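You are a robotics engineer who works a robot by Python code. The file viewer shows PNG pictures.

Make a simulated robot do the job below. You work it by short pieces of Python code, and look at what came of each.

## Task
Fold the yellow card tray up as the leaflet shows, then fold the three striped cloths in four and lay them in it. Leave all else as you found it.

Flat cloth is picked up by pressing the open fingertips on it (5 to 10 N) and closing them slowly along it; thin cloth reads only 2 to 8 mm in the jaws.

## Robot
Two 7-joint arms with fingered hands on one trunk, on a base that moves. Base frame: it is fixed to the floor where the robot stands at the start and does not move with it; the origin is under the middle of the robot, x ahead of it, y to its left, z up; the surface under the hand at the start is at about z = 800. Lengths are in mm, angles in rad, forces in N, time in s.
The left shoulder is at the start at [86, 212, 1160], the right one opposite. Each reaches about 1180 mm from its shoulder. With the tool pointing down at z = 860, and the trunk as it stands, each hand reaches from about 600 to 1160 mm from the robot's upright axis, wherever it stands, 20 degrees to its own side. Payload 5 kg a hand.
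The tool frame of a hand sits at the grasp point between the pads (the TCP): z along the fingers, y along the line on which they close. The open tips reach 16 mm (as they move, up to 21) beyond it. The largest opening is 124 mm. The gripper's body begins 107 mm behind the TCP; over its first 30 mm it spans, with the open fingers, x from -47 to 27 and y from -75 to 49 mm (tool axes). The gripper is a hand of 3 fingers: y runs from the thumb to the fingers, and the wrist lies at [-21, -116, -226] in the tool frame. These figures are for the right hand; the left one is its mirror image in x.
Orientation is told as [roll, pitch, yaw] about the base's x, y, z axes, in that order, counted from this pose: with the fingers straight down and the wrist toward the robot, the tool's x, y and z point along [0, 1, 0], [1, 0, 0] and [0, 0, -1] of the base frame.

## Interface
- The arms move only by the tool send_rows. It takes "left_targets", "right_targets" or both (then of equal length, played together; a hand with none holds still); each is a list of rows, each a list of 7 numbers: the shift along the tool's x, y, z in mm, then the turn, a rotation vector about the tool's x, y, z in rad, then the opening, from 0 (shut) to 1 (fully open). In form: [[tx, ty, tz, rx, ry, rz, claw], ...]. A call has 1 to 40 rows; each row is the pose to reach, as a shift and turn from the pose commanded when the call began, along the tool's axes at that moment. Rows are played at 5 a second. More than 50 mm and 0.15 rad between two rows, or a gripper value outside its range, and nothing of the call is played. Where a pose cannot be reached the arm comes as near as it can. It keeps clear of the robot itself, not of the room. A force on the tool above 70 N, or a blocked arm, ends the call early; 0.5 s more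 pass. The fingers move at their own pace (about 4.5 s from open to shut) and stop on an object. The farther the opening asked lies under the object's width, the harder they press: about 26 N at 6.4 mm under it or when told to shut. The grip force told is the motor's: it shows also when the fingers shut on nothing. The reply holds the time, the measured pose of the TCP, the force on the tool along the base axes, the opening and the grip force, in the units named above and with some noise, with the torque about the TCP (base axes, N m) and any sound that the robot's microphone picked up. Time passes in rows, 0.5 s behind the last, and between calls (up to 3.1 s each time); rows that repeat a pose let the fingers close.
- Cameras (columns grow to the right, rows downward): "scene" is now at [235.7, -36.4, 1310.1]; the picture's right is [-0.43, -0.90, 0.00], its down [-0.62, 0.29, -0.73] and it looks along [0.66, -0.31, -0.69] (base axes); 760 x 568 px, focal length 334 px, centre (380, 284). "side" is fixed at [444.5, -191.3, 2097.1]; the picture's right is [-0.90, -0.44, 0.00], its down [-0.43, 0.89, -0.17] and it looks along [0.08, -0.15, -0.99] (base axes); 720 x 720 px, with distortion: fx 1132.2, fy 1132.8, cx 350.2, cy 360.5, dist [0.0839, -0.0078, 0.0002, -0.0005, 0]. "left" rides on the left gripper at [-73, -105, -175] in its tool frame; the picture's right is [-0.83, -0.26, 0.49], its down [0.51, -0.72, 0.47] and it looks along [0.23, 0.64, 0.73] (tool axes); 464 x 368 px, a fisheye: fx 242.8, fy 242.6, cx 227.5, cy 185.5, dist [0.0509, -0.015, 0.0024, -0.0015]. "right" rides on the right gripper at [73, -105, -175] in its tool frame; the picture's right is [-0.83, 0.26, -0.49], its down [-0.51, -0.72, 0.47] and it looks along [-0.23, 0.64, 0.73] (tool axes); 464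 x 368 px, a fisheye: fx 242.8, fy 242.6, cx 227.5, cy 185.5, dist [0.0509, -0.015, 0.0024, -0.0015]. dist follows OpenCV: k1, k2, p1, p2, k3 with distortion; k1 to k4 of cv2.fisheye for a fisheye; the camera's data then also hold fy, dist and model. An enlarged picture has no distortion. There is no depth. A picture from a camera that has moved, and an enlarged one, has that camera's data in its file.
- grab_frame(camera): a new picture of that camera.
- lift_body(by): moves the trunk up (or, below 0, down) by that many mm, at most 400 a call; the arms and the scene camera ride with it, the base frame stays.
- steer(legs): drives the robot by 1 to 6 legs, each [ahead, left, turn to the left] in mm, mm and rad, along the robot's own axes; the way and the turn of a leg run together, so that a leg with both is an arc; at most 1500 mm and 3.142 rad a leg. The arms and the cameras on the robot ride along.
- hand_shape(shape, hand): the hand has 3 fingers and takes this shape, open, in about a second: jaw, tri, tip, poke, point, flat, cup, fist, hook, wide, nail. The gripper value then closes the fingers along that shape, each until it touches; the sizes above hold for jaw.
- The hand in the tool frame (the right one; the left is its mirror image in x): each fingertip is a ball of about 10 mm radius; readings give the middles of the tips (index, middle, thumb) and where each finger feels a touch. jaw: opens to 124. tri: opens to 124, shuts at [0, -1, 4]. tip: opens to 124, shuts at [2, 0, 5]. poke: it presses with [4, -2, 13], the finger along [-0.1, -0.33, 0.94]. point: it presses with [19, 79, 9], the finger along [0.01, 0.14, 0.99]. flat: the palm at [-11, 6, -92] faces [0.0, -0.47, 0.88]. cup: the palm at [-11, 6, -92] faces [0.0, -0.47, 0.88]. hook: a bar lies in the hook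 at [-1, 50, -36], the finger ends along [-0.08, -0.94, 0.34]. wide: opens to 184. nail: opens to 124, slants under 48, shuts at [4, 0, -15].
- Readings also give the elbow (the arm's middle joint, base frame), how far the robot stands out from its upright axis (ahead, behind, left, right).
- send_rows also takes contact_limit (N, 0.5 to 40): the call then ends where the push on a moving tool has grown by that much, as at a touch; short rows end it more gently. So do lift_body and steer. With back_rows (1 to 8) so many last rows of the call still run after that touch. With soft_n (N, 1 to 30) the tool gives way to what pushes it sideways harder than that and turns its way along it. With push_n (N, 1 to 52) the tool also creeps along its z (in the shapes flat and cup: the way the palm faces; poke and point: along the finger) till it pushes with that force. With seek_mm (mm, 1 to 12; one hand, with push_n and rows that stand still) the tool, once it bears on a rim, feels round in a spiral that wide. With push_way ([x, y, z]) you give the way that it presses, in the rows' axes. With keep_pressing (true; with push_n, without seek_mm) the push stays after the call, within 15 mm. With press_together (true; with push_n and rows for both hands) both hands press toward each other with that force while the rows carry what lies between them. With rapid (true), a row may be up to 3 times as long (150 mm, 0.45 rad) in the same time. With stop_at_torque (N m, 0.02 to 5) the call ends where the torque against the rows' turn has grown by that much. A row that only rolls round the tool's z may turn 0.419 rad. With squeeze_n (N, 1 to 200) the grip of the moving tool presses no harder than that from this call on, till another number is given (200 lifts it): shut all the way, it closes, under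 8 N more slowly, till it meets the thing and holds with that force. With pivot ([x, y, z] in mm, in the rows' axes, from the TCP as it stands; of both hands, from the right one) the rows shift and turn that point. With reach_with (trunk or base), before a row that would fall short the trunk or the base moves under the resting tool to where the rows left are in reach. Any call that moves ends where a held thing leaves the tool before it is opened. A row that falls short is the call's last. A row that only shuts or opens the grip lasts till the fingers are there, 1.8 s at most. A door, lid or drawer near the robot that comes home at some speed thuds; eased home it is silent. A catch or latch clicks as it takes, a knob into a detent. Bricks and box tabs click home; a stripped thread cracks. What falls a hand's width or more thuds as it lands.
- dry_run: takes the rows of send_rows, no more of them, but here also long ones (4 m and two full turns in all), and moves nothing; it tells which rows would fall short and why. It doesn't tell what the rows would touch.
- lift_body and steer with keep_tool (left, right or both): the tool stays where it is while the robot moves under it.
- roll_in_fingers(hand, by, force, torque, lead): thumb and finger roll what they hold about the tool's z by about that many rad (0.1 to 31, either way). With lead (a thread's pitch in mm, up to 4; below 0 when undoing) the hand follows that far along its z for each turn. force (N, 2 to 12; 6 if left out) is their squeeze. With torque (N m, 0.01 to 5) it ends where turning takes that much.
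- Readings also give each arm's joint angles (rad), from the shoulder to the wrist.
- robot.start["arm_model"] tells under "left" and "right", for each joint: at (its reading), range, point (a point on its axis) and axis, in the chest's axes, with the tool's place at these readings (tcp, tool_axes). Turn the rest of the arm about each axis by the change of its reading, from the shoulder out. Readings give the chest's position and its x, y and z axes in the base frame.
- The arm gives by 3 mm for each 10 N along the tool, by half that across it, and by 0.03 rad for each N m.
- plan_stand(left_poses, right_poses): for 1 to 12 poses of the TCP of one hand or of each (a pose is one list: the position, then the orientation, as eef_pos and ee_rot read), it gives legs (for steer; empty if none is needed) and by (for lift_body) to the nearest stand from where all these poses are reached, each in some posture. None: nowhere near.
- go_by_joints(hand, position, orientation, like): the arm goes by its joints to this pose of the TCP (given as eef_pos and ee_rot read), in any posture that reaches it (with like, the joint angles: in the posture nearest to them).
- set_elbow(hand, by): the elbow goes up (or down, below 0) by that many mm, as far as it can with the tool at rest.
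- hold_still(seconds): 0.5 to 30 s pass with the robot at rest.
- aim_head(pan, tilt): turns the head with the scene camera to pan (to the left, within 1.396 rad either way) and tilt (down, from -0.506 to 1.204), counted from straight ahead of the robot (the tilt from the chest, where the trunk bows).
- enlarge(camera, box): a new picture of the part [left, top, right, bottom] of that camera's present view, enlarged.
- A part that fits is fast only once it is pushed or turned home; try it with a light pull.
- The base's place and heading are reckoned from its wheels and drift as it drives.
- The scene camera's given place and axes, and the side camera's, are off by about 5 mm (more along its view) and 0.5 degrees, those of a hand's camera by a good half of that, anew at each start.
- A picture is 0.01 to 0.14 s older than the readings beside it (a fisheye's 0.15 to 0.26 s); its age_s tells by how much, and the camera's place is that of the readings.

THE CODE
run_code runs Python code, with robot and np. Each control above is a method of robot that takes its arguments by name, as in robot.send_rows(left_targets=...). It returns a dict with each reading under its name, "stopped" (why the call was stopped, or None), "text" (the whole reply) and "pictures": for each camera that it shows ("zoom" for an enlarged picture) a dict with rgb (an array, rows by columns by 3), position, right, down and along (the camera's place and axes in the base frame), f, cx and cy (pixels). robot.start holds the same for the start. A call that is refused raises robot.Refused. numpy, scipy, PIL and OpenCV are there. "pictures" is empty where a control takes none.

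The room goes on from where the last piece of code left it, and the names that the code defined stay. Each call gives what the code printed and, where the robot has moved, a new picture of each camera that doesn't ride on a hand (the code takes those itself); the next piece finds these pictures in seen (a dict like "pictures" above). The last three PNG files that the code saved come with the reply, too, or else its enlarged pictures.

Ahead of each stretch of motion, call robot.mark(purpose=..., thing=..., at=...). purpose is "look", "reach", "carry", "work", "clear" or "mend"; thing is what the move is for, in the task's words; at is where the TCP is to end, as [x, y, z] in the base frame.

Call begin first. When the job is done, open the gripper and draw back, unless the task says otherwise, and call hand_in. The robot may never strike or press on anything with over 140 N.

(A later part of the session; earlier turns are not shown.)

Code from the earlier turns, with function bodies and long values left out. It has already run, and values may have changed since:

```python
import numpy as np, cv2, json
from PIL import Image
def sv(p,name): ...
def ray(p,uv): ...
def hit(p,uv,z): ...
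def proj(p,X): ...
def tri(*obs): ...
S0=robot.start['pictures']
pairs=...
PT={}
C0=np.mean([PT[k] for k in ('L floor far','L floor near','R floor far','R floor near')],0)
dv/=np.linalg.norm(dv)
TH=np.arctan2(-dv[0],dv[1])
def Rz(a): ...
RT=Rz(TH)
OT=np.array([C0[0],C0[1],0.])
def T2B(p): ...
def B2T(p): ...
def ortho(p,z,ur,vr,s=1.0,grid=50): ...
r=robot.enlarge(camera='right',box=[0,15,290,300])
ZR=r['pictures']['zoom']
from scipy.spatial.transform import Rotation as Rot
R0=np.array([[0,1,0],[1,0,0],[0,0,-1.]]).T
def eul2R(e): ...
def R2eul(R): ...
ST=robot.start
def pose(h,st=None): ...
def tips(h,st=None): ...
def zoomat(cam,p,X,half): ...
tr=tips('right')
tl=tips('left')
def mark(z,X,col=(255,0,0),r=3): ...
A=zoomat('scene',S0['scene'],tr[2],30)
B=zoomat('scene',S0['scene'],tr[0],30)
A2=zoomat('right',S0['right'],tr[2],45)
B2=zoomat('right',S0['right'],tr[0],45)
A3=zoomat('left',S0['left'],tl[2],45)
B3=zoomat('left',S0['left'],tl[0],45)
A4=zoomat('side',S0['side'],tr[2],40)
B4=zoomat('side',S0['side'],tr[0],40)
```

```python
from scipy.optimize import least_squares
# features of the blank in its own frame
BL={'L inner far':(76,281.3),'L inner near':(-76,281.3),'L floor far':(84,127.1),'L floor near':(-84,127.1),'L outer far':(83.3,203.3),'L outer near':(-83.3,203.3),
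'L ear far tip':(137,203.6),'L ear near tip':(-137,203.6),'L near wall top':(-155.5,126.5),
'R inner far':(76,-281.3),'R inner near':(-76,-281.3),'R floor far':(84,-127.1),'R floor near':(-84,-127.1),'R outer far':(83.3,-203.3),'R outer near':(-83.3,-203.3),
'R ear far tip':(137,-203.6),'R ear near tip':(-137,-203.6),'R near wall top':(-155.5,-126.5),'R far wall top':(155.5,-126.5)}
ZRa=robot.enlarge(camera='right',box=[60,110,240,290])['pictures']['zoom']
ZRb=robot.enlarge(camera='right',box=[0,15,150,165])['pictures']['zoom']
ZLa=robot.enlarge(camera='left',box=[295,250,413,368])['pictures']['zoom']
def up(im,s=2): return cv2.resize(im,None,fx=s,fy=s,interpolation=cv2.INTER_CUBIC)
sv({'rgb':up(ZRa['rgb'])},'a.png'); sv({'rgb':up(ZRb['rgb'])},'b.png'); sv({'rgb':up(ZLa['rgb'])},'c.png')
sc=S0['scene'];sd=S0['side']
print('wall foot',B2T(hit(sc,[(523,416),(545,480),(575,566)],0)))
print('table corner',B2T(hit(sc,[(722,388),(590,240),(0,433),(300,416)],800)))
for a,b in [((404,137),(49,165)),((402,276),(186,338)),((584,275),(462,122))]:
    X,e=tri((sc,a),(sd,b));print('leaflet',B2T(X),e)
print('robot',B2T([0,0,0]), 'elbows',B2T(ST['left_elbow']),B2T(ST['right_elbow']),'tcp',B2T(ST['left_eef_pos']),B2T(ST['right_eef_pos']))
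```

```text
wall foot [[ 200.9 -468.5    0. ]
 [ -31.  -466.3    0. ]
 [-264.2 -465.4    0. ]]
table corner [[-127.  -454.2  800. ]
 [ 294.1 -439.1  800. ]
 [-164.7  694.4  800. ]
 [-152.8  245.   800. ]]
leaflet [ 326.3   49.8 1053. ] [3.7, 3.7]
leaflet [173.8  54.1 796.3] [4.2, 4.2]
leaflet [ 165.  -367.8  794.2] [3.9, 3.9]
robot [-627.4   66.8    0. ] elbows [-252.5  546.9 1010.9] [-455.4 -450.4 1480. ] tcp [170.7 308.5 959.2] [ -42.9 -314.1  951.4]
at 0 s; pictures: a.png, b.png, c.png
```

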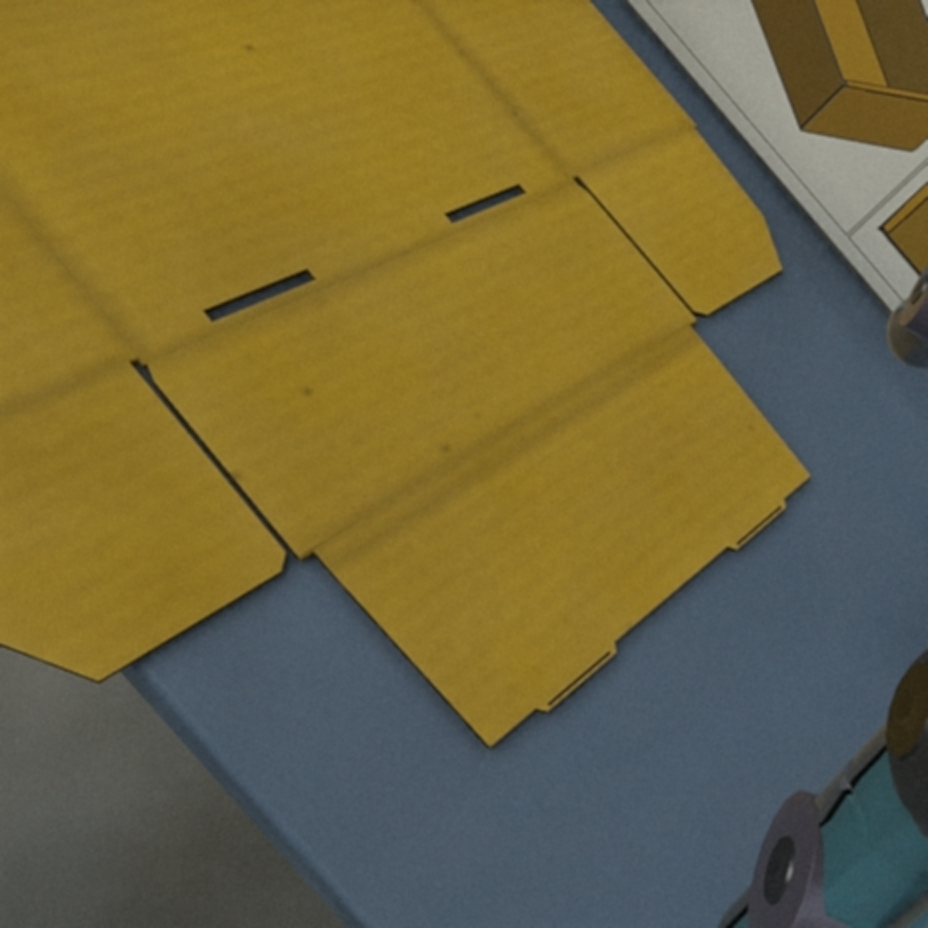

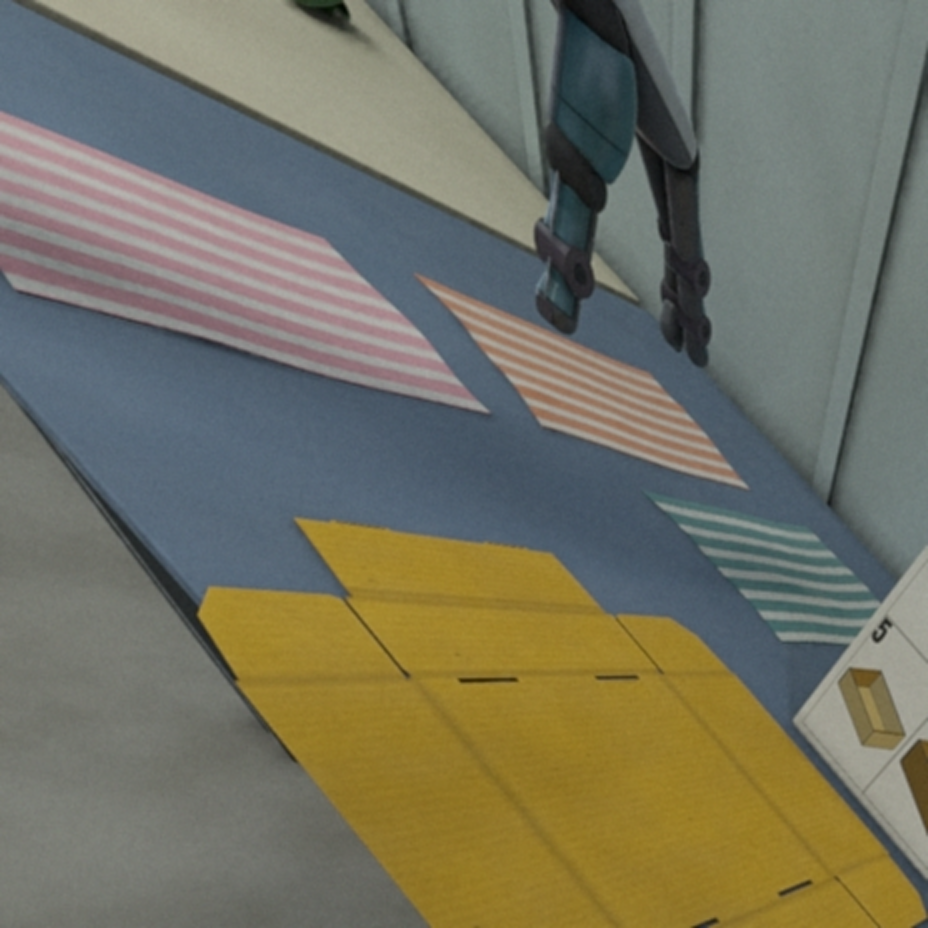

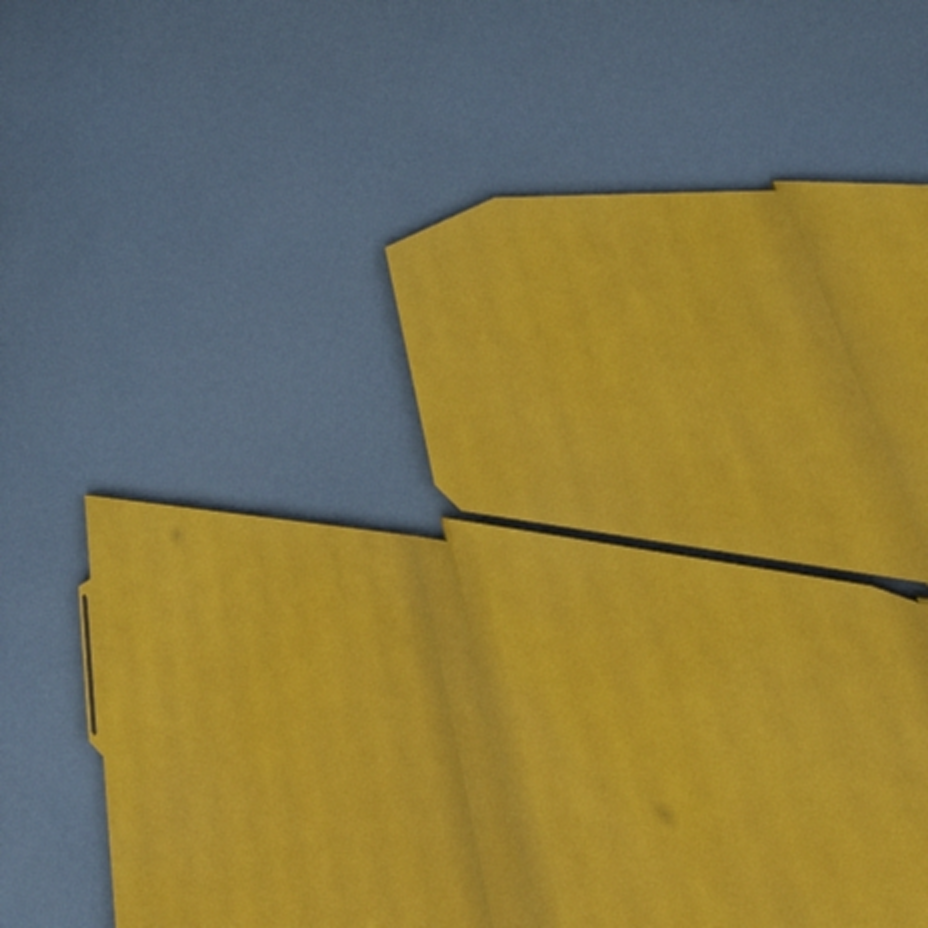

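```python
OBS=[]  # (camera name, picture, feature, pixel)
for k,o in pairs.items():
    OBS.append(('scene',o[0][0],k,o[0][1])); OBS.append(('side',o[1][0],k,o[1][1]))
for k,uv in {'R inner far':(810,476),'R inner near':(490,746),'R floor far':(577,179),'R floor near':(135,361),'R outer far':(697,320),'R outer near':(301,558),'R ear far tip':(782,268),'R ear near tip':(101,681),'R far wall top':(695,126)}.items(): OBS.append(('right',ZRa,k,(uv[0]/2-.25,uv[1]/2-.25)))
for k,uv in {'L inner far':(551,553),'L inner near':(295,519),'L floor far':(663,672),'L floor near':(409,675),'L ear near tip':(208,587),'L near wall top':(237,682)}.items(): OBS.append(('right',ZRb,k,(uv[0]/2-.25,uv[1]/2-.25)))
for k,uv in {'L inner far':(86,495),'L outer far':(443,517),'L ear far tip':(386,247)}.items(): OBS.append(('left',ZLa,k,(uv[0]/2-.25,uv[1]/2-.25)))
def corr(p,e):
    # e: 3 shifts (camera axes) and 3 turns (camera axes)
    q=dict(p); M=np.stack([p['right'],p['down'],p['along']],1)
    q['position']=p['position']+M@e[:3]; M2=M@Rot.from_rotvec(e[3:6]).as_matrix()
    q['right'],q['down'],q['along']=M2.T
    return q
cams=['scene','side','left','right']; sig={'scene':[4,4,7,.006,.006,.006],'side':[4,4,7,.006,.006,.006],'left':[3.5]*3+[.006]*3,'right':[3.5]*3+[.006]*3}
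def res(x):
    r=[]
    for c,p,k,uv in OBS:
        e=x[5+6*cams.index(c):][:6]; X=np.array([x[0],x[1],x[3]])+Rz(x[2])@np.array([*BL[k],0])*x[4]
        r+=list((proj(corr(p,e),X)[0]-uv)/1.2)
    for i,c in enumerate(cams): r+=list(x[5+6*i:][:6]/sig[c])
    return np.array(r)
x0=np.r_[549,-311,TH,800,1,np.zeros(24)]
s=least_squares(res,x0,x_scale='jac'); 
with np.printoptions(precision=4):
    print(s.x[:5]); print(s.x[5:].reshape(4,6)); print(np.sqrt(np.mean(s.fun**2)))
    print(np.sqrt(np.diag(np.linalg.inv(s.jac.T@s.jac)))[:5])
```

```text
[ 543.1026 -313.1623   -0.4143  802.7787    0.9914]
[[ 3.7858 -1.3592 -5.4962  0.0036  0.007  -0.0024]
 [ 0.3131 -1.9854 -1.6625 -0.0016  0.0019 -0.0021]
 [-0.8187  0.2566  0.5506  0.0007 -0.0003  0.0019]
 [-3.3694 -0.941   1.4172 -0.0046  0.0016 -0.0057]]
0.5327232559944192
[2.3364 2.2024 0.003  3.4182 0.0056]
at 0 s; pictures: none, as the robot has not moved
```

```python
CE={c:s.x[5+6*i:][:6].copy() for i,c in enumerate(cams)}
TH=s.x[2]; RT=Rz(TH); OT=np.array([s.x[0],s.x[1],0.]); SCL=s.x[4]; ZT=800.
def cc(name,p): return corr(p,CE[name]) if name in('scene','side') else p
sc=cc('scene',S0['scene']); sd=cc('side',S0['side'])
def hitv(p,uv,v):
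    d=ray(p,uv)@RT; o=B2T(p['position']); t=(v-o[1])/d[:,1]; return o+d*t[:,None]
print('wall foot',B2T(hit(sc,[(523,416),(545,480),(575,566)],0)))
print('sill',hitv(sc,[(583,130),(700,195),(650,135),(755,195),(620,0),(650,0)],-467))
print('sill side',hitv(sd,[(600,5),(715,110),(660,5),(718,55)],-467))
print('table edge',B2T(hit(sd,[(175,718),(250,636),(530,388),(670,262)],800)))
print('table edge',B2T(hit(sc,[(0,431),(320,413),(580,396),(720,388)],800)))
print('thing',B2T(hit(sc,[(660,566),(700,525),(758,480)],0)))
AM=robot.start['arm_model']
def fk(h,q):
    m=AM[h]; R=np.eye(3); t=np.zeros(3); P=[];A=[]
    for i in range(7):
        p=R@np.array(m['point'][i])+t; a=R@np.array(m['axis'][i]); a/=np.linalg.norm(a); P.append(p);A.append(a)
        Q=Rot.from_rotvec(a*(q[i]-m['at'][i])).as_matrix(); R=Q@R; t=Q@(t-p)+p
    return R@np.array(m['tcp'])+t, R@np.array(m['tool_axes']).T, np.array(P), np.array(A)
def chest(st=None):
    st=st or ST
    return np.array(st['chest position']),np.array(st['chest axes']).T
for h in ('left','right'):
    p,R,P,A=fk(h,ST[h+'_joint angles']); c,Rc=chest(); print(h,c+Rc@p,R2eul(Rc@R), c+Rc@P[3],c+Rc@P[5], np.linalg.norm(P[3]-P[1]),np.linalg.norm(P[5]-P[3]))
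r=robot.enlarge(camera='scene',box=[520,0,760,300]); sv(r['pictures']['zoom'],'a.png')
r=robot.enlarge(camera='scene',box=[520,380,760,568]); sv(r['pictures']['zoom'],'b.png')
```

```text
wall foot [[ 211.8 -482.7    0. ]
 [ -22.2 -480.5    0. ]
 [-257.4 -479.6    0. ]]
sill [[ 552.3 -467.   999. ]
 [ 133.5 -467.  1025.9]
 [ 315.3 -467.  1067.3]
 [  55.3 -467.  1067.7]
 [ 611.  -467.  1270.4]
 [ 502.5 -467.  1275.6]]
sill side [[ 112.3 -467.  1043.5]
 [ -42.8 -467.  1066.2]
 [  57.7 -467.  1124.1]
 [ -13.3 -467.  1136.8]]
table edge [[-148.8  326.2  800. ]
 [-134.8  209.5  800. ]
 [-128.1 -214.1  800. ]
 [-121.7 -438.7  800. ]]
table edge [[-159.2  694.3  800. ]
 [-144.1  210.5  800. ]
 [-126.6 -219.6  800. ]
 [-118.6 -466.2  800. ]]
thing [[ -265.1  -738.7     0. ]
 [ -167.8  -936.6     0. ]
 [  -44.2 -1241.6     0. ]]
left [828.4 -96.5 958.9] [ 0.  0. -0.] [ 535.   290.7 1010.8] [ 713.8  -75.3 1185. ] 479.76936221512716 443.0432252315893
right [ 384.5 -581.6  951.6] [ 0.  0. -0.] [ -48.3 -542.6 1480.4] [ 269.3 -603.  1177.4] 479.78897989102626 443.07168445011257
at 0 s; pictures: a.png, b.png
```

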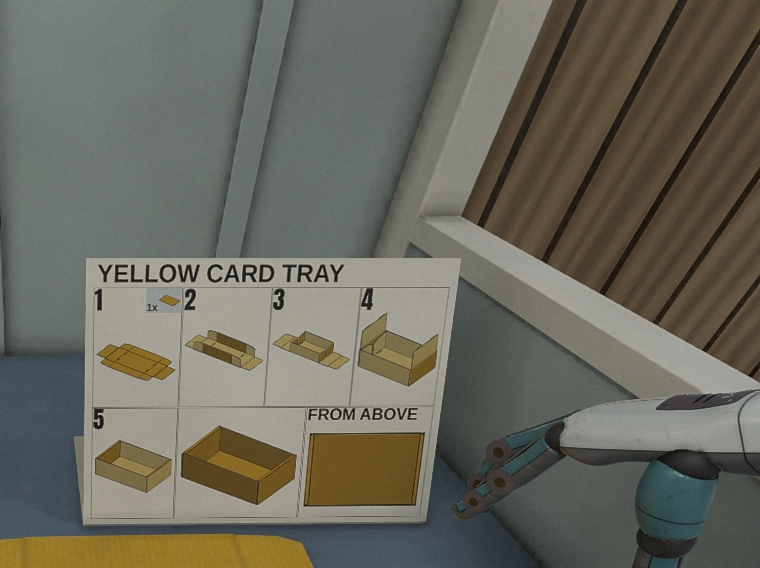

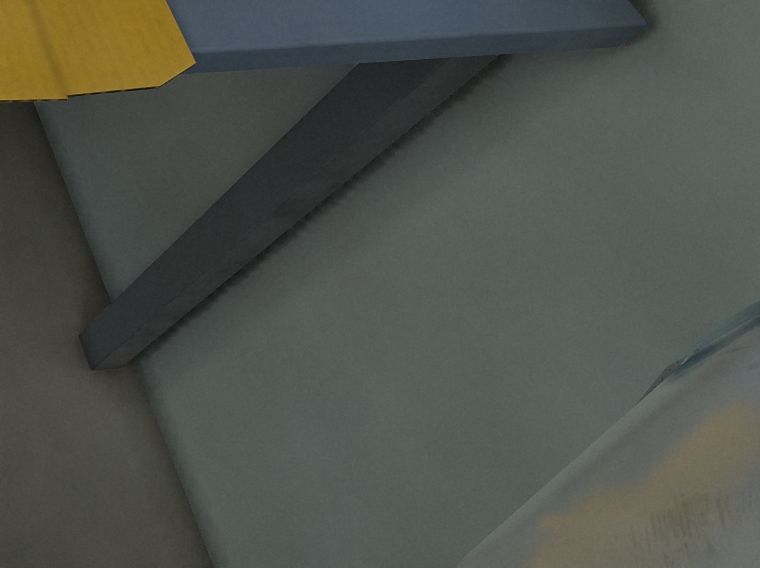

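```python
Ha=cc('scene',robot.enlarge(camera='scene',box=[590,195,760,345])['pictures']['zoom'])
Hb=cc('side',robot.enlarge(camera='side',box=[470,140,660,300])['pictures']['zoom'])
p,R=pose('right')
for k,a,b in [('iPIP',(240,225),(157,387)),('iDIP',(188,265),(115,395)),('mPIP',(236,166),(117,257)),('mDIP',(192,225),(97,291)),('tIP',(526,449),(570,571)),('itip',(166,279),(88,378)),('ttip',(524,495),(594,572)),('iMCP',(355,138),(255,335)),('tMCP',(574,345),(580,522)),('thenar',(590,250),(545,470)),('screw1',(576,74),(458,291)),('tCMC',(620,185),(545,440))]:
    X,e=tri((Ha,a),(Hb,b)); print(k,(X-p)@R,e)
# table frame: origin at the front edge, aligned with the table
BLANK0=(s.x[0],s.x[1],s.x[2])
o=T2B([-135.0,0,0]); TH=s.x[2]+0.0345; RT=Rz(TH); OT=o
print('edge',B2T(hit(sc,[(0,431),(320,413),(580,396),(720,388)],800)), B2T(hit(sd,[(175,718),(250,636),(530,388),(670,262)],800)))
print('robot',B2T([0,0,0]),'blank',B2T([s.x[0],s.x[1],803]),'TH',TH)
print('wall foot',B2T(hit(sc,[(523,416),(545,480),(575,566)],0)))
Image.fromarray(ortho(cc('scene',S0['scene']),801,(-100,800),(-550,950),0.9,100)).save('a.png')
```

```text
iPIP [ 23.9  55.3 -44.5] [0.8, 0.8]
iDIP [ 21.4  65.  -14.9] [0.3, 0.3]
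mPIP [ -1.7  79.7 -50.8] [0.8, 0.8]
mDIP [ -2.2  82.  -16.9] [0.0, 0.0]
tIP [ 14.7 -64.6 -23.2] [0.1, 0.1]
itip [14.6 73.4  1.7] [0.9, 0.9]
ttip [  4.7 -72.6  -0.7] [0.3, 0.3]
iMCP [ 17.6  39.2 -95. ] [0.2, 0.2]
tMCP [ 17.  -55.7 -67.6] [1.2, 1.2]
thenar [ 19.1 -40.3 -99.4] [0.0, 0.0]
screw1 [   1.5   -0.1 -140.1] [0.7, 0.7]
tCMC [  20.4  -35.1 -122.9] [0.1, 0.1]
edge [[  -0.3  694.7  800. ]
 [  -1.9  210.7  800. ]
 [   0.8 -219.7  800. ]
 [   0.3 -466.5  800. ]] [[  -2.6  326.5  800. ]
 [   7.4  209.4  800. ]
 [  -0.4 -214.2  800. ]
 [  -1.8 -438.9  800. ]]
robot [-485.6   84.8    0. ] blank [134.9  -4.7 803. ] TH -0.37983944574836304
wall foot [[ 329.9 -494.4    0. ]
 [  96.1 -484.1    0. ]
 [-138.8 -475.1    0. ]]
at 0 s; pictures: a.png
```

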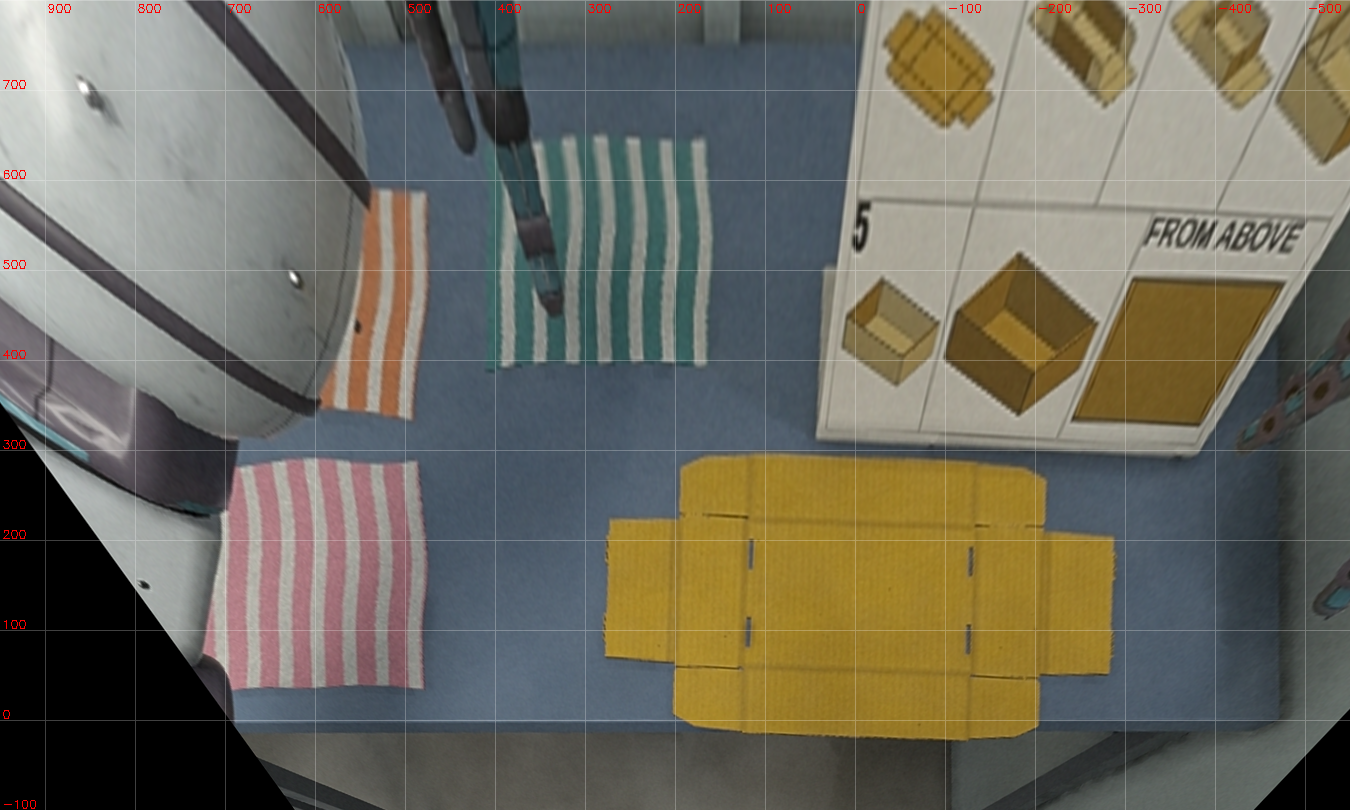

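```python
D=np.pi/180
def Rx(a): return Rot.from_rotvec([a,0,0]).as_matrix()
def Ry(a): return Rot.from_rotvec([0,a,0]).as_matrix()
def ori(yaw=0,beta=0,roll=0):  # table frame, degrees; beta>0: fingers point ahead; roll>0: fingers point left
    return Rz(yaw*D)@Ry(-beta*D)@Rx(roll*D)@R0
def ik(h,p,R,q0,it=80,qref=None):
    q=np.array(q0,float); rg=np.array(AM[h]['range'])
    for _ in range(it):
        pp,RR,P,A=fk(h,q)
        e=np.r_[(p-pp)/300,Rot.from_matrix(R@RR.T).as_rotvec()]
        if np.linalg.norm(e)<1e-4: break
        J=np.vstack([np.cross(A,pp-P).T/300,A.T])
        dq=J.T@np.linalg.solve(J@J.T+1e-3*np.eye(6),e)
        m=np.abs(dq).max()
        if m>.3: dq*=.3/m
        q=np.clip(q+dq,rg[:,0],rg[:,1])
    return q,np.linalg.norm(e)
def margin(h,q):
    rg=np.array(AM[h]['range']); return np.minimum(q-rg[:,0],rg[:,1]-q)
def tipT(h,which,op):
    sx=1 if h=='right' else -1
    z=4.5+4*np.sin(np.pi*op)*0.8
    if which=='thumb': return np.array([0,-11-61*op,z-1.5])
    if which=='index': return np.array([8.5*sx,10+61*op,z])
    if which=='middle': return np.array([-16*sx,10+62*op,z+.5])
    if which=='fingers': return np.array([-3.7*sx,10+61.5*op,z+.3])
    return np.zeros(3)
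def at(h,which,op,X,R): return np.array(X,float)-R@tipT(h,which,op),R
KP={'left':[at('left','tcp',1,(106,50,818),ori(-60)),at('left','tcp',1,(11,220,818),ori(-58)),at('left','thumb',.5,(-105,220,785),ori(-10,60)),at('left','thumb',.5,(-25,220,858),ori(-10,40)),
 at('left','tcp',1,(40,340,840),ori(0,0,-25)),at('left','tcp',1,(40,290,840),ori(0,0,-25)),at('left','thumb',.5,(-25,432,785),ori(-30,60)),at('left','thumb',.5,(-20,305,935),ori(-30,45)),at('left','tcp',1,(40,420,940),ori(-90)),at('left','tcp',1,(40,290,835),ori(-90))],
'right':[at('right','fingers',.5,(205,130,825),ori(15,-40)),at('right','fingers',.5,(105,130,858),ori(15,-40)),at('right','tcp',1,(25,125,818),ori(80)),
 at('right','tcp',1,(40,0,840),ori(0,0,25)),at('right','tcp',1,(40,50,840),ori(0,0,25)),at('right','thumb',.5,(-25,-92,785),ori(30,60)),at('right','thumb',.5,(-20,35,935),ori(30,45)),at('right','tcp',1,(40,-80,940),ori(90)),at('right','tcp',1,(40,50,835),ori(90))]}
rng=np.random.default_rng(0)
def sols(h,p,R,n=25):
    rg=np.array(AM[h]['range']); out=[]
    for i in range(n):
        q,e=ik(h,p,R,rng.uniform(rg[:,0],rg[:,1])*0.6+0.4*np.array(AM['left']['at']),50)
        if e<2e-3: out.append(q)
    return out
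c0,Rc0=chest()
for ur in (-750,-900):
    print('stand',ur)
    for h in KP:
        for p,R in KP[h]:
            pc=Rc0.T@(p-np.array([ur,170,0])-c0); S=sols(h,pc,Rc0.T@R,14)
            if not S: print(h,p,'none'); continue
            q=max(S,key=lambda q:margin(h,q).min()); P=fk(h,q)[2]
            with np.printoptions(precision=2): print(h,p.round(),q,'m %.2f'%margin(h,q).min(),'elbow',(c0+Rc0@P[3]+[ur,170,0]).round())
```

```text
stand -750
left [106.  50. 818.] [ 1.82  0.32 -1.31  1.32  1.31 -1.   -0.12] m 0.72 elbow [-219.  499. 1024.]
left [ 11. 220. 818.] [ 1.73  0.72 -1.26  1.75  1.31 -1.01 -0.05] m 0.76 elbow [-311.  673. 1018.]
left [-90. 217. 824.] [ 1.52  0.82 -1.75  2.23 -0.9  -1.38  1.81] m 0.29 elbow [-381.  708.  951.]
left [  2. 215. 889.] [ 1.86  0.81 -1.68  2.2  -0.15 -1.23  1.63] m 0.32 elbow [-322.  703. 1059.]
left [ 40. 340. 840.] [ 1.77  1.   -1.36  1.87  1.03 -0.82  1.14] m 0.65 elbow [-392.  764. 1062.]
left [ 40. 290. 840.] [ 1.56  0.87 -1.09  1.88  0.92 -1.    1.12] m 0.63 elbow [-377.  727.  992.]
left [-12. 424. 824.] [ 0.83  1.13 -0.73  1.94  1.37  0.36 -0.36] m 0.57 elbow [-579.  804.  948.]
left [  2. 293. 969.] [ 0.87  0.38 -0.11  2.2   0.68 -0.96 -0.06] m 0.32 elbow [-497.  555.  745.]
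left [ 40. 420. 940.] [ 2.08  0.89 -1.46  1.43 -1.05  1.3   2.05] m 0.71 elbow [-336.  731. 1144.]
left [ 40. 290. 835.] [ 1.75  0.69 -1.17  1.46  1.76 -1.27 -0.93] m 0.74 elbow [-299.  661. 1024.]
right [179. 127. 857.] [ 1.96 -0.06 -0.83  0.34  0.81 -1.69  0.04] m 0.31 elbow [-191.   12. 1102.]
right [ 79. 127. 890.] [ 2.09  0.33 -1.54  1.11  1.56 -1.61  0.52] m 0.40 elbow [-201. -164. 1142.]
right [ 25. 125. 818.] [ 1.97  0.68 -1.57  1.57  1.81 -0.91 -0.64] m 0.94 elbow [-275. -314. 1094.]
right [ 40.   0. 840.] [ 1.16  0.67 -0.47  1.87  0.84 -1.27  0.76] m 0.65 elbow [-423. -326.  858.]
right [ 40.  50. 840.] [ 1.22  0.64 -0.57  1.88  0.79 -1.27  0.86] m 0.63 elbow [-401. -312.  863.]
right [-12. -84. 824.] [ 0.57  0.88 -0.29  1.94  0.27  0.11  0.57] m 0.57 elbow [-627. -404.  847.]
right [  2.  47. 969.] [ 0.87  0.36 -0.1   2.2   0.68 -0.97 -0.08] m 0.32 elbow [-497. -209.  742.]
right [ 40. -80. 940.] [ 1.76  0.81 -0.95  1.43  1.81 -1.53 -1.01] m 0.48 elbow [-330. -368. 1050.]
right [ 40.  50. 835.] [ 1.83  0.71 -1.3   1.46  1.84 -1.2  -0.95] m 0.81 elbow [-295. -329. 1052.]
stand -900
left [106.  50. 818.] [ 2.01 -0.05 -1.6   0.41  1.97 -0.93 -0.76] m 0.35 elbow [-342.  323. 1099.]
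left [ 11. 220. 818.] [ 2.03  0.52 -1.65  1.23  1.78 -0.81 -0.41] m 0.91 elbow [-384.  589. 1113.]
left [-90. 217. 824.] [ 1.49  0.74 -1.51  1.92 -0.82 -1.09  1.84] m 0.59 elbow [-511.  677.  935.]
left [  2. 215. 889.] [ 1.48  0.62 -1.08  1.82 -0.06 -0.93  1.15] m 0.70 elbow [-480.  632.  924.]
left [ 40. 340. 840.] [ 1.8   0.74 -1.29  1.39  1.22 -0.81  0.8 ] m 1.12 elbow [-457.  680. 1045.]
left [ 40. 290. 840.] [ 1.68  0.65 -1.1   1.4   1.07 -0.93  0.83] m 1.05 elbow [-446.  644.  999.]
left [-12. 424. 824.] [ 1.5   1.01 -1.38  1.57  1.37  0.47 -0.13] m 0.94 elbow [-582.  769.  998.]
left [  2. 293. 969.] [ 1.2   0.56 -0.44  1.8   0.75 -0.66  0.07] m 0.72 elbow [-543.  623.  847.]
left [ 40. 420. 940.] [ 2.14  0.51 -1.55  0.7   2.19 -1.47 -1.41] m 0.54 elbow [-379.  584. 1161.]
left [ 40. 290. 835.] [ 1.86  0.35 -1.1   0.76  1.74 -1.42 -1.27] m 0.59 elbow [-367.  518. 1051.]
right [178.9 126.8 857.3] none
right [ 78.9 126.8 890.3] none
right [ 25. 125. 818.] [ 1.89  0.39 -1.32  0.96  1.81 -1.16 -0.97] m 0.79 elbow [-370. -191. 1057.]
right [ 40.   0. 840.] [ 1.5   0.6  -0.76  1.39  0.99 -1.07  0.64] m 0.93 elbow [-470. -293.  940.]
right [ 40.  50. 840.] [ 1.55  0.58 -0.87  1.4   0.96 -1.05  0.75] m 0.96 elbow [-454. -280.  951.]
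right [-12. -84. 824.] [ 0.97  0.76 -0.5   1.57 -0.27  0.19  1.12] m 0.94 elbow [-644. -359.  842.]
right [  2.  47. 969.] [ 1.17  0.5  -0.36  1.8   0.76 -0.72 -0.02] m 0.72 elbow [-544. -259.  828.]
right [ 40. -80. 940.] [ 2.2   0.51 -1.75  0.7  -0.78  1.42  1.69] m 0.59 elbow [-379. -242. 1183.]
right [ 40.  50. 835.] [ 2.02  0.39 -1.57  0.76  2.16 -1.27 -1.33] m 0.70 elbow [-361. -191. 1109.]
at 0 s; pictures: none, as the robot has not moved
```

```python
def upd(r):
    global ST
    ST=r; return r
def show(r=None,hs=('left','right')):
    r=r or ST
    print('t',r['t'],'stopped',r['stopped'])
    for h in hs:
        p,R=pose(h,r); e=R2eul(RT.T@R)/D
        print(' ',h,'T',B2T(p),'rpy',e,'F',np.array(r[h+'_ft_force'])@RT,'w',r[h+'_width'],'g',r[h+'_finger_force'],'elb',B2T(r[h+'_elbow']).round())
    known=('t:','left_eef','left_ee_','left_ft_force:','left_wrist','left_width','left_finger_force','left_shape','left_fingertips','left_joint','left_elbow','right_eef','right_ee_','right_ft_force:','right_wrist','right_width','right_finger_force','right_shape','right_fingertips','right_joint','right_elbow','trunk travel','robot x','stands out','chest','head pan')
    for l in r['text'].split('\n'):
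        if not l.startswith(known): print('   >',l)
def leg_to(uv,head):
    x,y,a=ST['robot x, y, heading']; g=T2B([uv[0],uv[1],0]); d=Rz(-a)@(g-[x,y,0]); th=TH+head-a
    V=np.eye(2) if abs(th)<1e-4 else np.array([[np.sin(th),np.cos(th)-1],[1-np.cos(th),np.sin(th)]])/th
    w=np.linalg.solve(V,d[:2]); return [float(w[0]),float(w[1]),float(th)]
leg=leg_to((-710,280),0); print(leg)
robot.mark(purpose='reach',thing='yellow card tray',at=[float(a) for a in T2B([118,184,959])])
r=upd(robot.steer(legs=[leg])); show(); print(r['text']); print(B2T([*r['robot x, y, heading'][:2],0]),r['robot x, y, heading'][2]-TH, list(r['pictures']))
```

```text
[-184.07943161123376, 236.78808767913813, -0.37983944574836304]
t 2.9 stopped None
  left T [118.9 169.5 958.1] rpy [ 0.2  0.3 -1.2] F [ 0.2 -0.1 -0.2] w 123.8 g 0.0 elb [-167.  563. 1011.]
  right T [-335.5 -307.2  950.3] rpy [ 0.1  0.2 -1.3] F [ 0.  -0.1 -0.1] w 123.8 g 0.0 elb [-767. -258. 1480.]
t: 2.9
left_eef_pos: [592.8, -145.5, 958.1]
left_ee_rot: [0.003, 0.005, -0.401]
left_ft_force: [0.1, -0.2, -0.2]
left_wrist_torque: [0.02, 0.02, 0.0]
left_width: 123.8
left_finger_force: 0.0
left_shape: jaw
left_fingertips: [[-9.1, 71.0, 3.5], [16.1, 72.1, 4.6], [0.3, -71.7, 1.8]]
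left_joint angles: [1.777, 0.23, -1.035, 1.607, 0.604, -1.712, 1.021]
left_elbow: [473.0, 326.0, 1011.1]
right_eef_pos: [-5.9, -419.7, 950.3]
right_ee_rot: [0.001, 0.003, -0.403]
right_ft_force: [0.0, -0.1, -0.1]
right_wrist_torque: [0.01, 0.0, -0.01]
right_width: 123.8
right_finger_force: 0.0
right_shape: jaw
right_fingertips: [[8.8, 71.3, 4.2], [-16.4, 72.1, 5.0], [0.2, -72.4, 2.3]]
right_joint angles: [1.009, 2.447, -1.103, 2.325, -0.801, 0.148, 2.724]
right_elbow: [-389.0, -214.1, 1480.2]
trunk travel left (down, up): [-353.0, 211.0]
robot x, y, heading: [-135.1, 267.3, -0.397]
stands out: [920.0, 280.0, 380.0, 690.0]
chest position: [-69.0, 238.8, 1170.7]
chest axes: [[0.7772, -0.3286, -0.5367], [0.3899, 0.9209, 0.0007], [0.494, -0.2098, 0.8438]]
head pan, tilt: [-0.442, 0.756]
[-710.2  283.     0. ] -0.017160554251636984 []
at 3 s; pictures: scene, side
```

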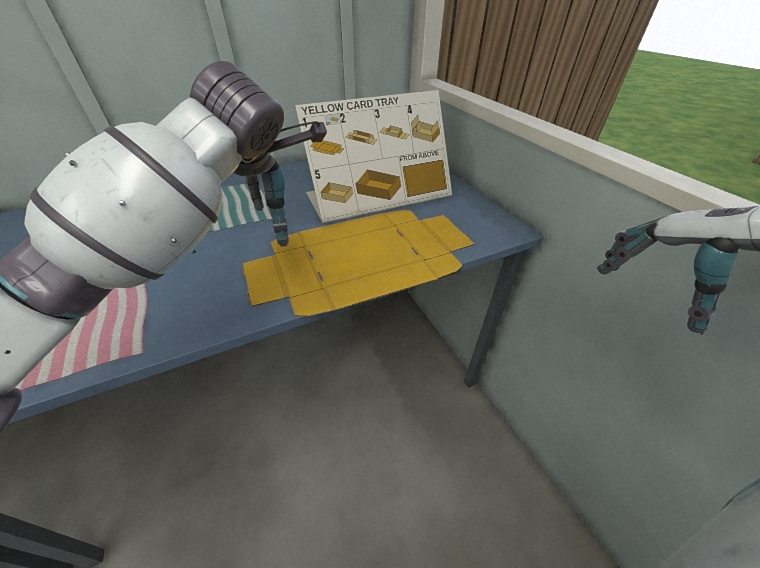

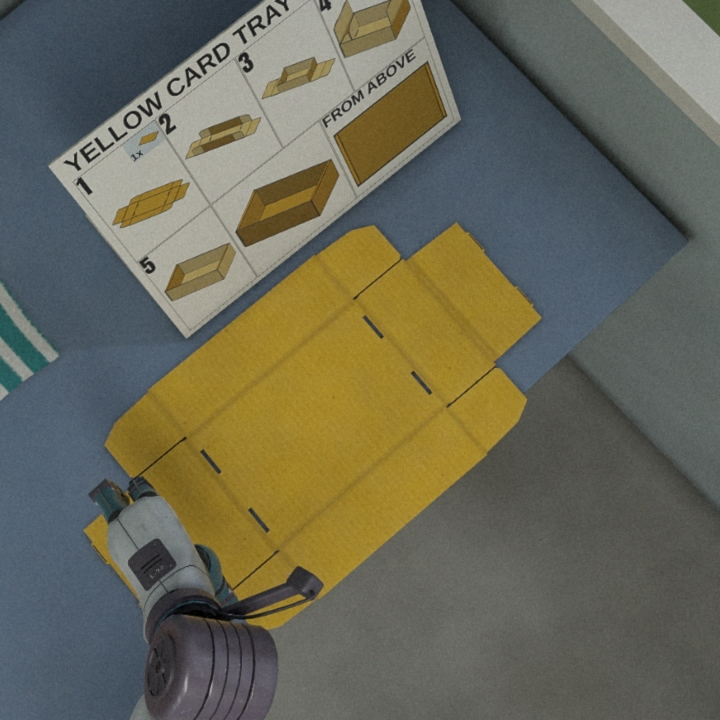

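```python
ZC=801.5   # mid-plane of the card on the table
FU,FV,WH=81.0,126.3,73.2
def tray(a=None):
    a=a or {}; g=lambda k:a.get(k,0)*D; P={}
    P['floor']=np.array([[FU,FV,0],[-FU,FV,0],[-FU,-FV,0],[FU,-FV,0]])
    for su,n in((1,'far'),(-1,'near')):
        t=g(n); w=np.array([su*np.cos(t),0,np.sin(t)]); nn=np.array([-su*np.sin(t),0,np.cos(t)]); o=np.array([su*FU,0,0]); V=np.array([0,1.,0])
        P[n]=np.array([o+V*FV,o+V*FV+w*WH,o-V*FV+w*WH,o-V*FV])
        for sv_,m in((1,'L'),(-1,'R')):
            e=g(n+m); d=sv_*V*np.cos(e)+nn*np.sin(e); oo=o+sv_*V*125.5
            P[n+m]=np.array([oo+w*x+d*y for x,y in((3,0),(3,72),(7,76.3),(55,76.3),(67.5,54),(71.5,0))])
    U=np.array([1.,0,0])
    for sv_,m in((1,'L'),(-1,'R')):
        dirn=lambda t:np.array([0,sv_*np.cos(t),np.sin(t)])
        t=g(m); o=np.array([0,sv_*FV,0]); o1=o+dirn(t)*75.2
        P[m]=np.array([o+U*82,o1+U*82.5,o1-U*82.5,o-U*82])
        t+=g(m+'2')/2; o2=o1+dirn(t)*8.5
        P[m+'top']=np.array([o1+U*79,o2+U*79,o2-U*79,o1-U*79])
        t+=g(m+'2')/2; o3=o2+dirn(t)*68.9
        P[m+'in']=np.array([o2+U*79,o3+U*75.3,o3-U*75.3,o2-U*79])
        for su in(1,-1): P[m+'slot%d'%su]=np.array([[su*27,sv_*119,0],[su*59,sv_*119,0],[su*59,sv_*123.5,0],[su*27,sv_*123.5,0]])
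    return P
def place(P,bp,tilt=0,zc=None):
    # bp=(u,v,yaw) in the table frame; tilt about the table's edge
    out={}
    for k,X in P.items():
        Y=X@Rz(bp[2]).T+[bp[0],bp[1],0]
        if tilt: Y=(Y+[0,0,1.5])@Ry(-tilt*D).T-[0,0,1.5]
        out[k]=Y+[0,0,ZC if zc is None else zc]
    return out
def overlay(p,P,s=1,col=(255,0,0),pts=None):
    im=np.ascontiguousarray(up(p['rgb'],s) if s!=1 else p['rgb'].copy())
    for k,X in P.items():
        Y=np.vstack([np.linspace(X[i],X[(i+1)%len(X)],8) for i in range(len(X))]); B=T2B(Y)
        if ((B-p['position'])@p['along']).min()<5: continue
        uv=(proj(p,B)+.5)*s-.5
        cv2.polylines(im,[np.round(uv*8).astype(np.int32)],False,col,1,cv2.LINE_AA,3)
    if pts is not None:
        for uv in (proj(p,T2B(pts))+.5)*s-.5: cv2.circle(im,tuple(int(round(a)) for a in uv),3,(0,255,0),1)
    return im
DR=np.zeros(3); W0=(TH,OT.copy())   # true frame -> odometry frame is carried by TH, OT
def side_fix(p):
    q=corr(p,CE['side']); M=RT@Rz(W0[0]).T
    q['position']=M@(q['position']-W0[1])+OT
    for k in('right','down','along'): q[k]=M@q[k]
    return q
def cc(name,p): return side_fix(p) if name=='side' else corr(p,CE[name]) if name=='scene' else p
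def grab(cam): return cc(cam,robot.grab_frame(camera=cam)['pictures'][cam])
RAW={}
def zoomT(cam,X,half_mm):
    p=robot.grab_frame(camera=cam)['pictures'][cam]; q=cc(cam,p); B=T2B(X)
    uv=proj(q,B)[0]; H,W=p['rgb'].shape[:2]; half=half_mm*p['f']/np.linalg.norm(B-q['position'])
    hx=min(half*W/max(H,W),W/2); hy=min(half*H/max(H,W),H/2)
    x=np.clip(uv[0],hx,W-hx); y=np.clip(uv[1],hy,H-hy)
    z=robot.enlarge(camera=cam,box=[float(x-hx),float(y-hy),float(x+hx),float(y+hy)])['pictures']['zoom']
    return cc(cam,z)
BP=np.array([134.9,-4.7,-0.0345])
M=place(tray(),BP,zc=803)
A=zoomT('scene',[135,0,803],330); B=zoomT('side',[135,0,803],300); C=grab('left')
Image.fromarray(overlay(A,M,1.6)).save('a.png'); Image.fromarray(overlay(B,M,1.5)).save('b.png'); Image.fromarray(overlay(C,M,2.5)).save('c.png')
```

```text
at 3 s; pictures: a.png, b.png, c.png
```

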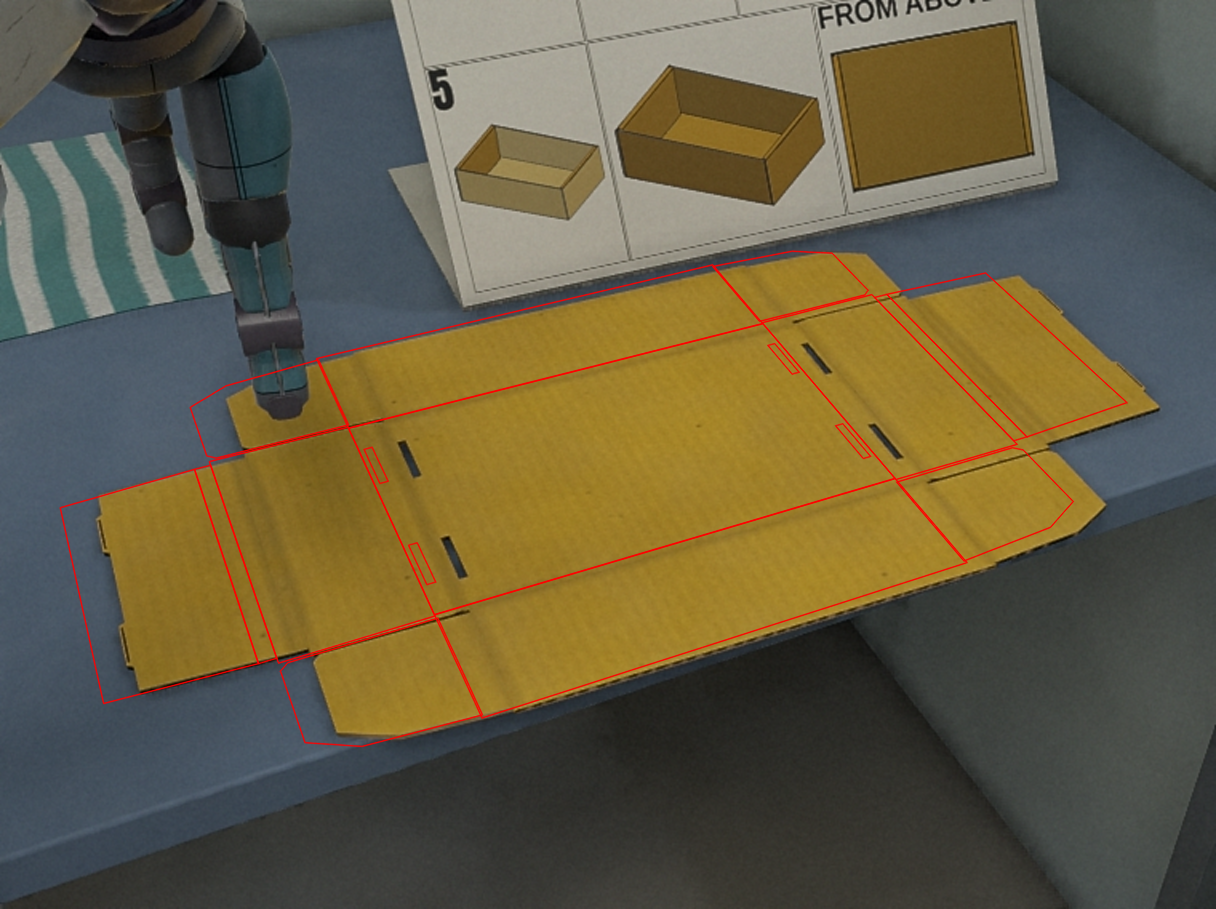

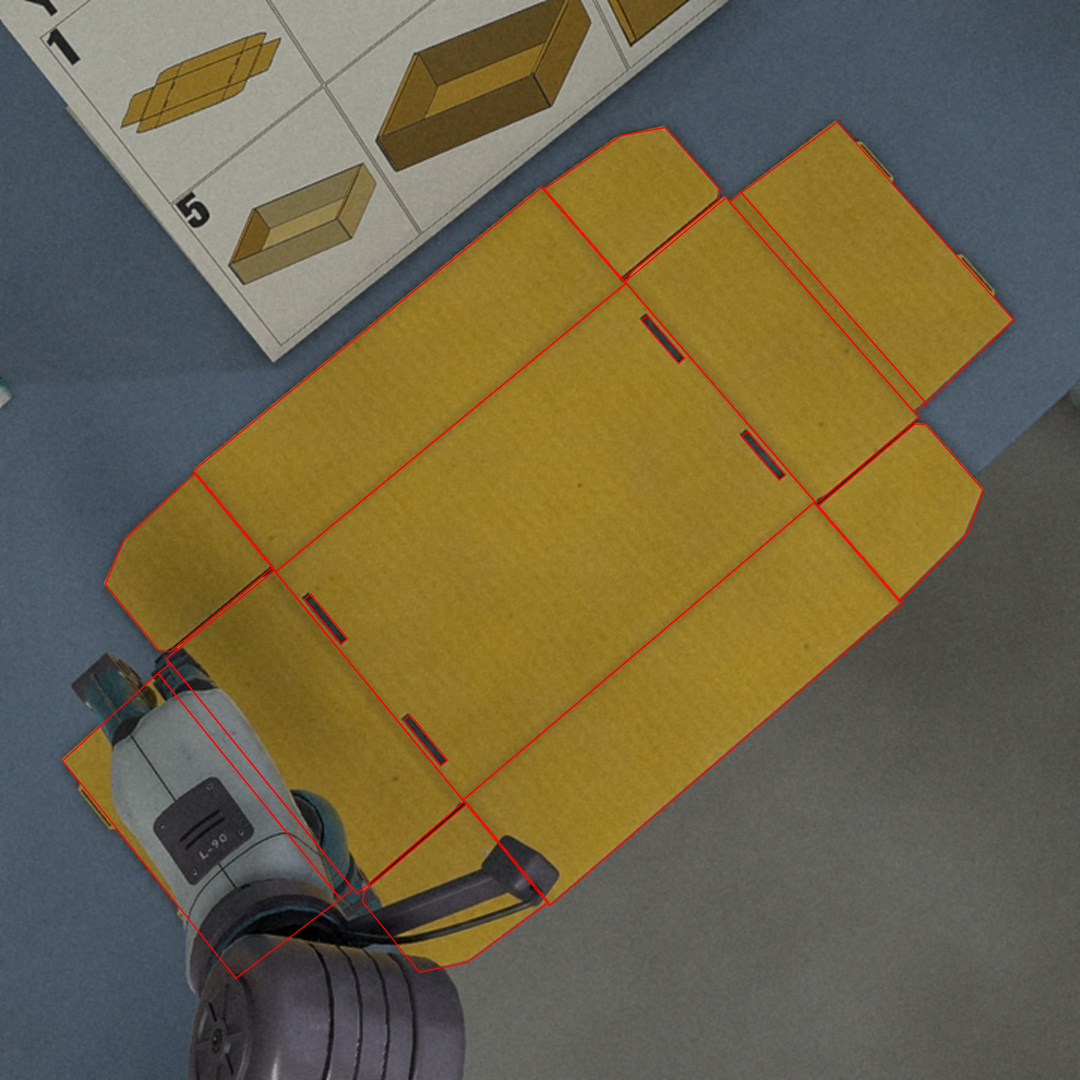

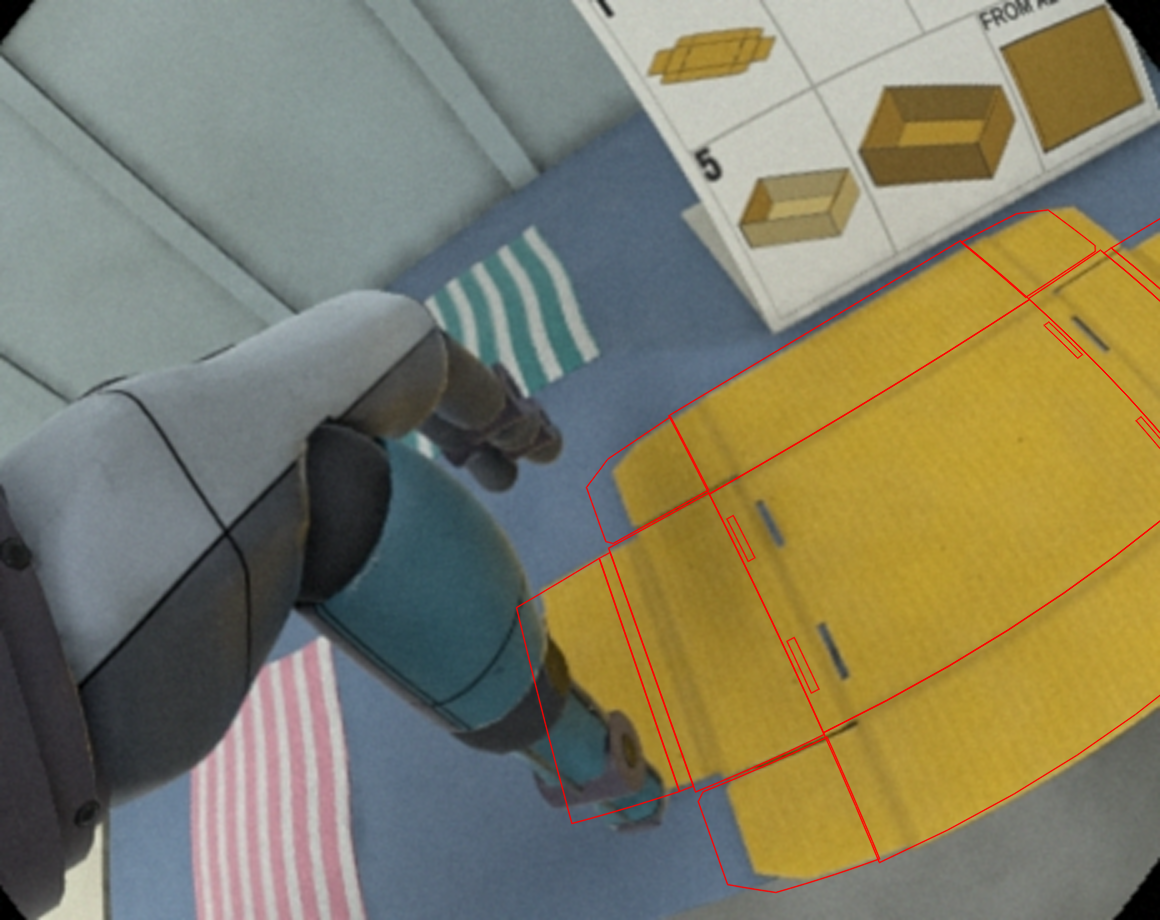

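```python
def px(uv,s): return ((uv[0]+.5)/s-.5,(uv[1]+.5)/s-.5)
ob=[(A,'L inner far',px((98,496),1.6)),(A,'L inner near',px((139,689),1.6)),(A,'R inner far',px((1021,276),1.6)),(A,'R inner near',px((1159,407),1.6)),(A,'R ear near tip',px((1105,505),1.6)),(A,'L ear near tip',px((337,731),1.6)),(A,'L ear far tip',px((227,399),1.6)),(A,'R ear far tip',px((868,254),1.6)),(A,'L floor near',px((468,612),1.6)),(A,'R floor near',px((929,481),1.6)),(A,'R floor far',px((794,322),1.6)),
(C,'L ear far tip',px((613,470),2.5)),(C,'L ear near tip',px((756,873),2.5)),(C,'L floor near',px((857,723),2.5)),(C,'R floor far',px((1056,291),2.5)),(C,'R ear far tip',px((1073,208),2.5)),(C,'L floor far',px((738,476),2.5))]
def fitB(ob,x0=None,fixz=True):
    def f(x):
        r=[]
        for p,k,uv in ob:
            X=Rz(x[2])@np.array([*BL[k],0])*SCL+[x[0],x[1],803 if fixz else x[3]]
            r+=list((proj(p,T2B(X))[0]-uv)*np.linalg.norm(T2B(X)-p['position'])/p['f'])
        return np.array(r)
    s=least_squares(f,np.r_[BP,803] if x0 is None else x0); return s.x,np.sqrt(np.mean(s.fun**2))
with np.printoptions(precision=4):
    print(fitB(ob)); print(fitB(ob,fixz=False)); print(fitB(ob[:11])); print(fitB(ob[11:]))
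x,_=fitB(ob)
Bc=T2B([x[0],x[1],0]); TH=TH+x[2]-BP[2]; RT=Rz(TH); OT=Bc-RT@[BP[0],BP[1],0]
print(fitB(ob)); show()
print(B2T([*ST['robot x, y, heading'][:2],0]),(ST['robot x, y, heading'][2]-TH)/D)
```

```text
(array([129.5478, -22.3387,  -0.0584, 803.    ]), np.float64(1.012006075880403))
(array([130.5729, -22.7448,  -0.0585, 801.4141]), np.float64(0.818879563529254))
(array([129.2671, -21.7312,  -0.0582, 803.    ]), np.float64(0.5206026092099338))
(array([129.6762, -23.3911,  -0.0579, 803.    ]), np.float64(1.2540433533826836))
(array([134.9,  -4.7,  -0. , 803. ]), np.float64(1.01200607585395))
t 2.9 stopped None
  left T [119.7 186.8 958.1] rpy [0.2 0.3 0.2] F [ 0.2 -0.1 -0.2] w 123.8 g 0.0 elb [-176.  573. 1011.]
  right T [-323.2 -300.5  950.3] rpy [0.1 0.2 0. ] F [ 0.  -0.1 -0.1] w 123.8 g 0.0 elb [-756. -262. 1480.]
[-711.9  280.5    0. ] 0.38445644370347226
at 3 s; pictures: none, as the robot has not moved
```

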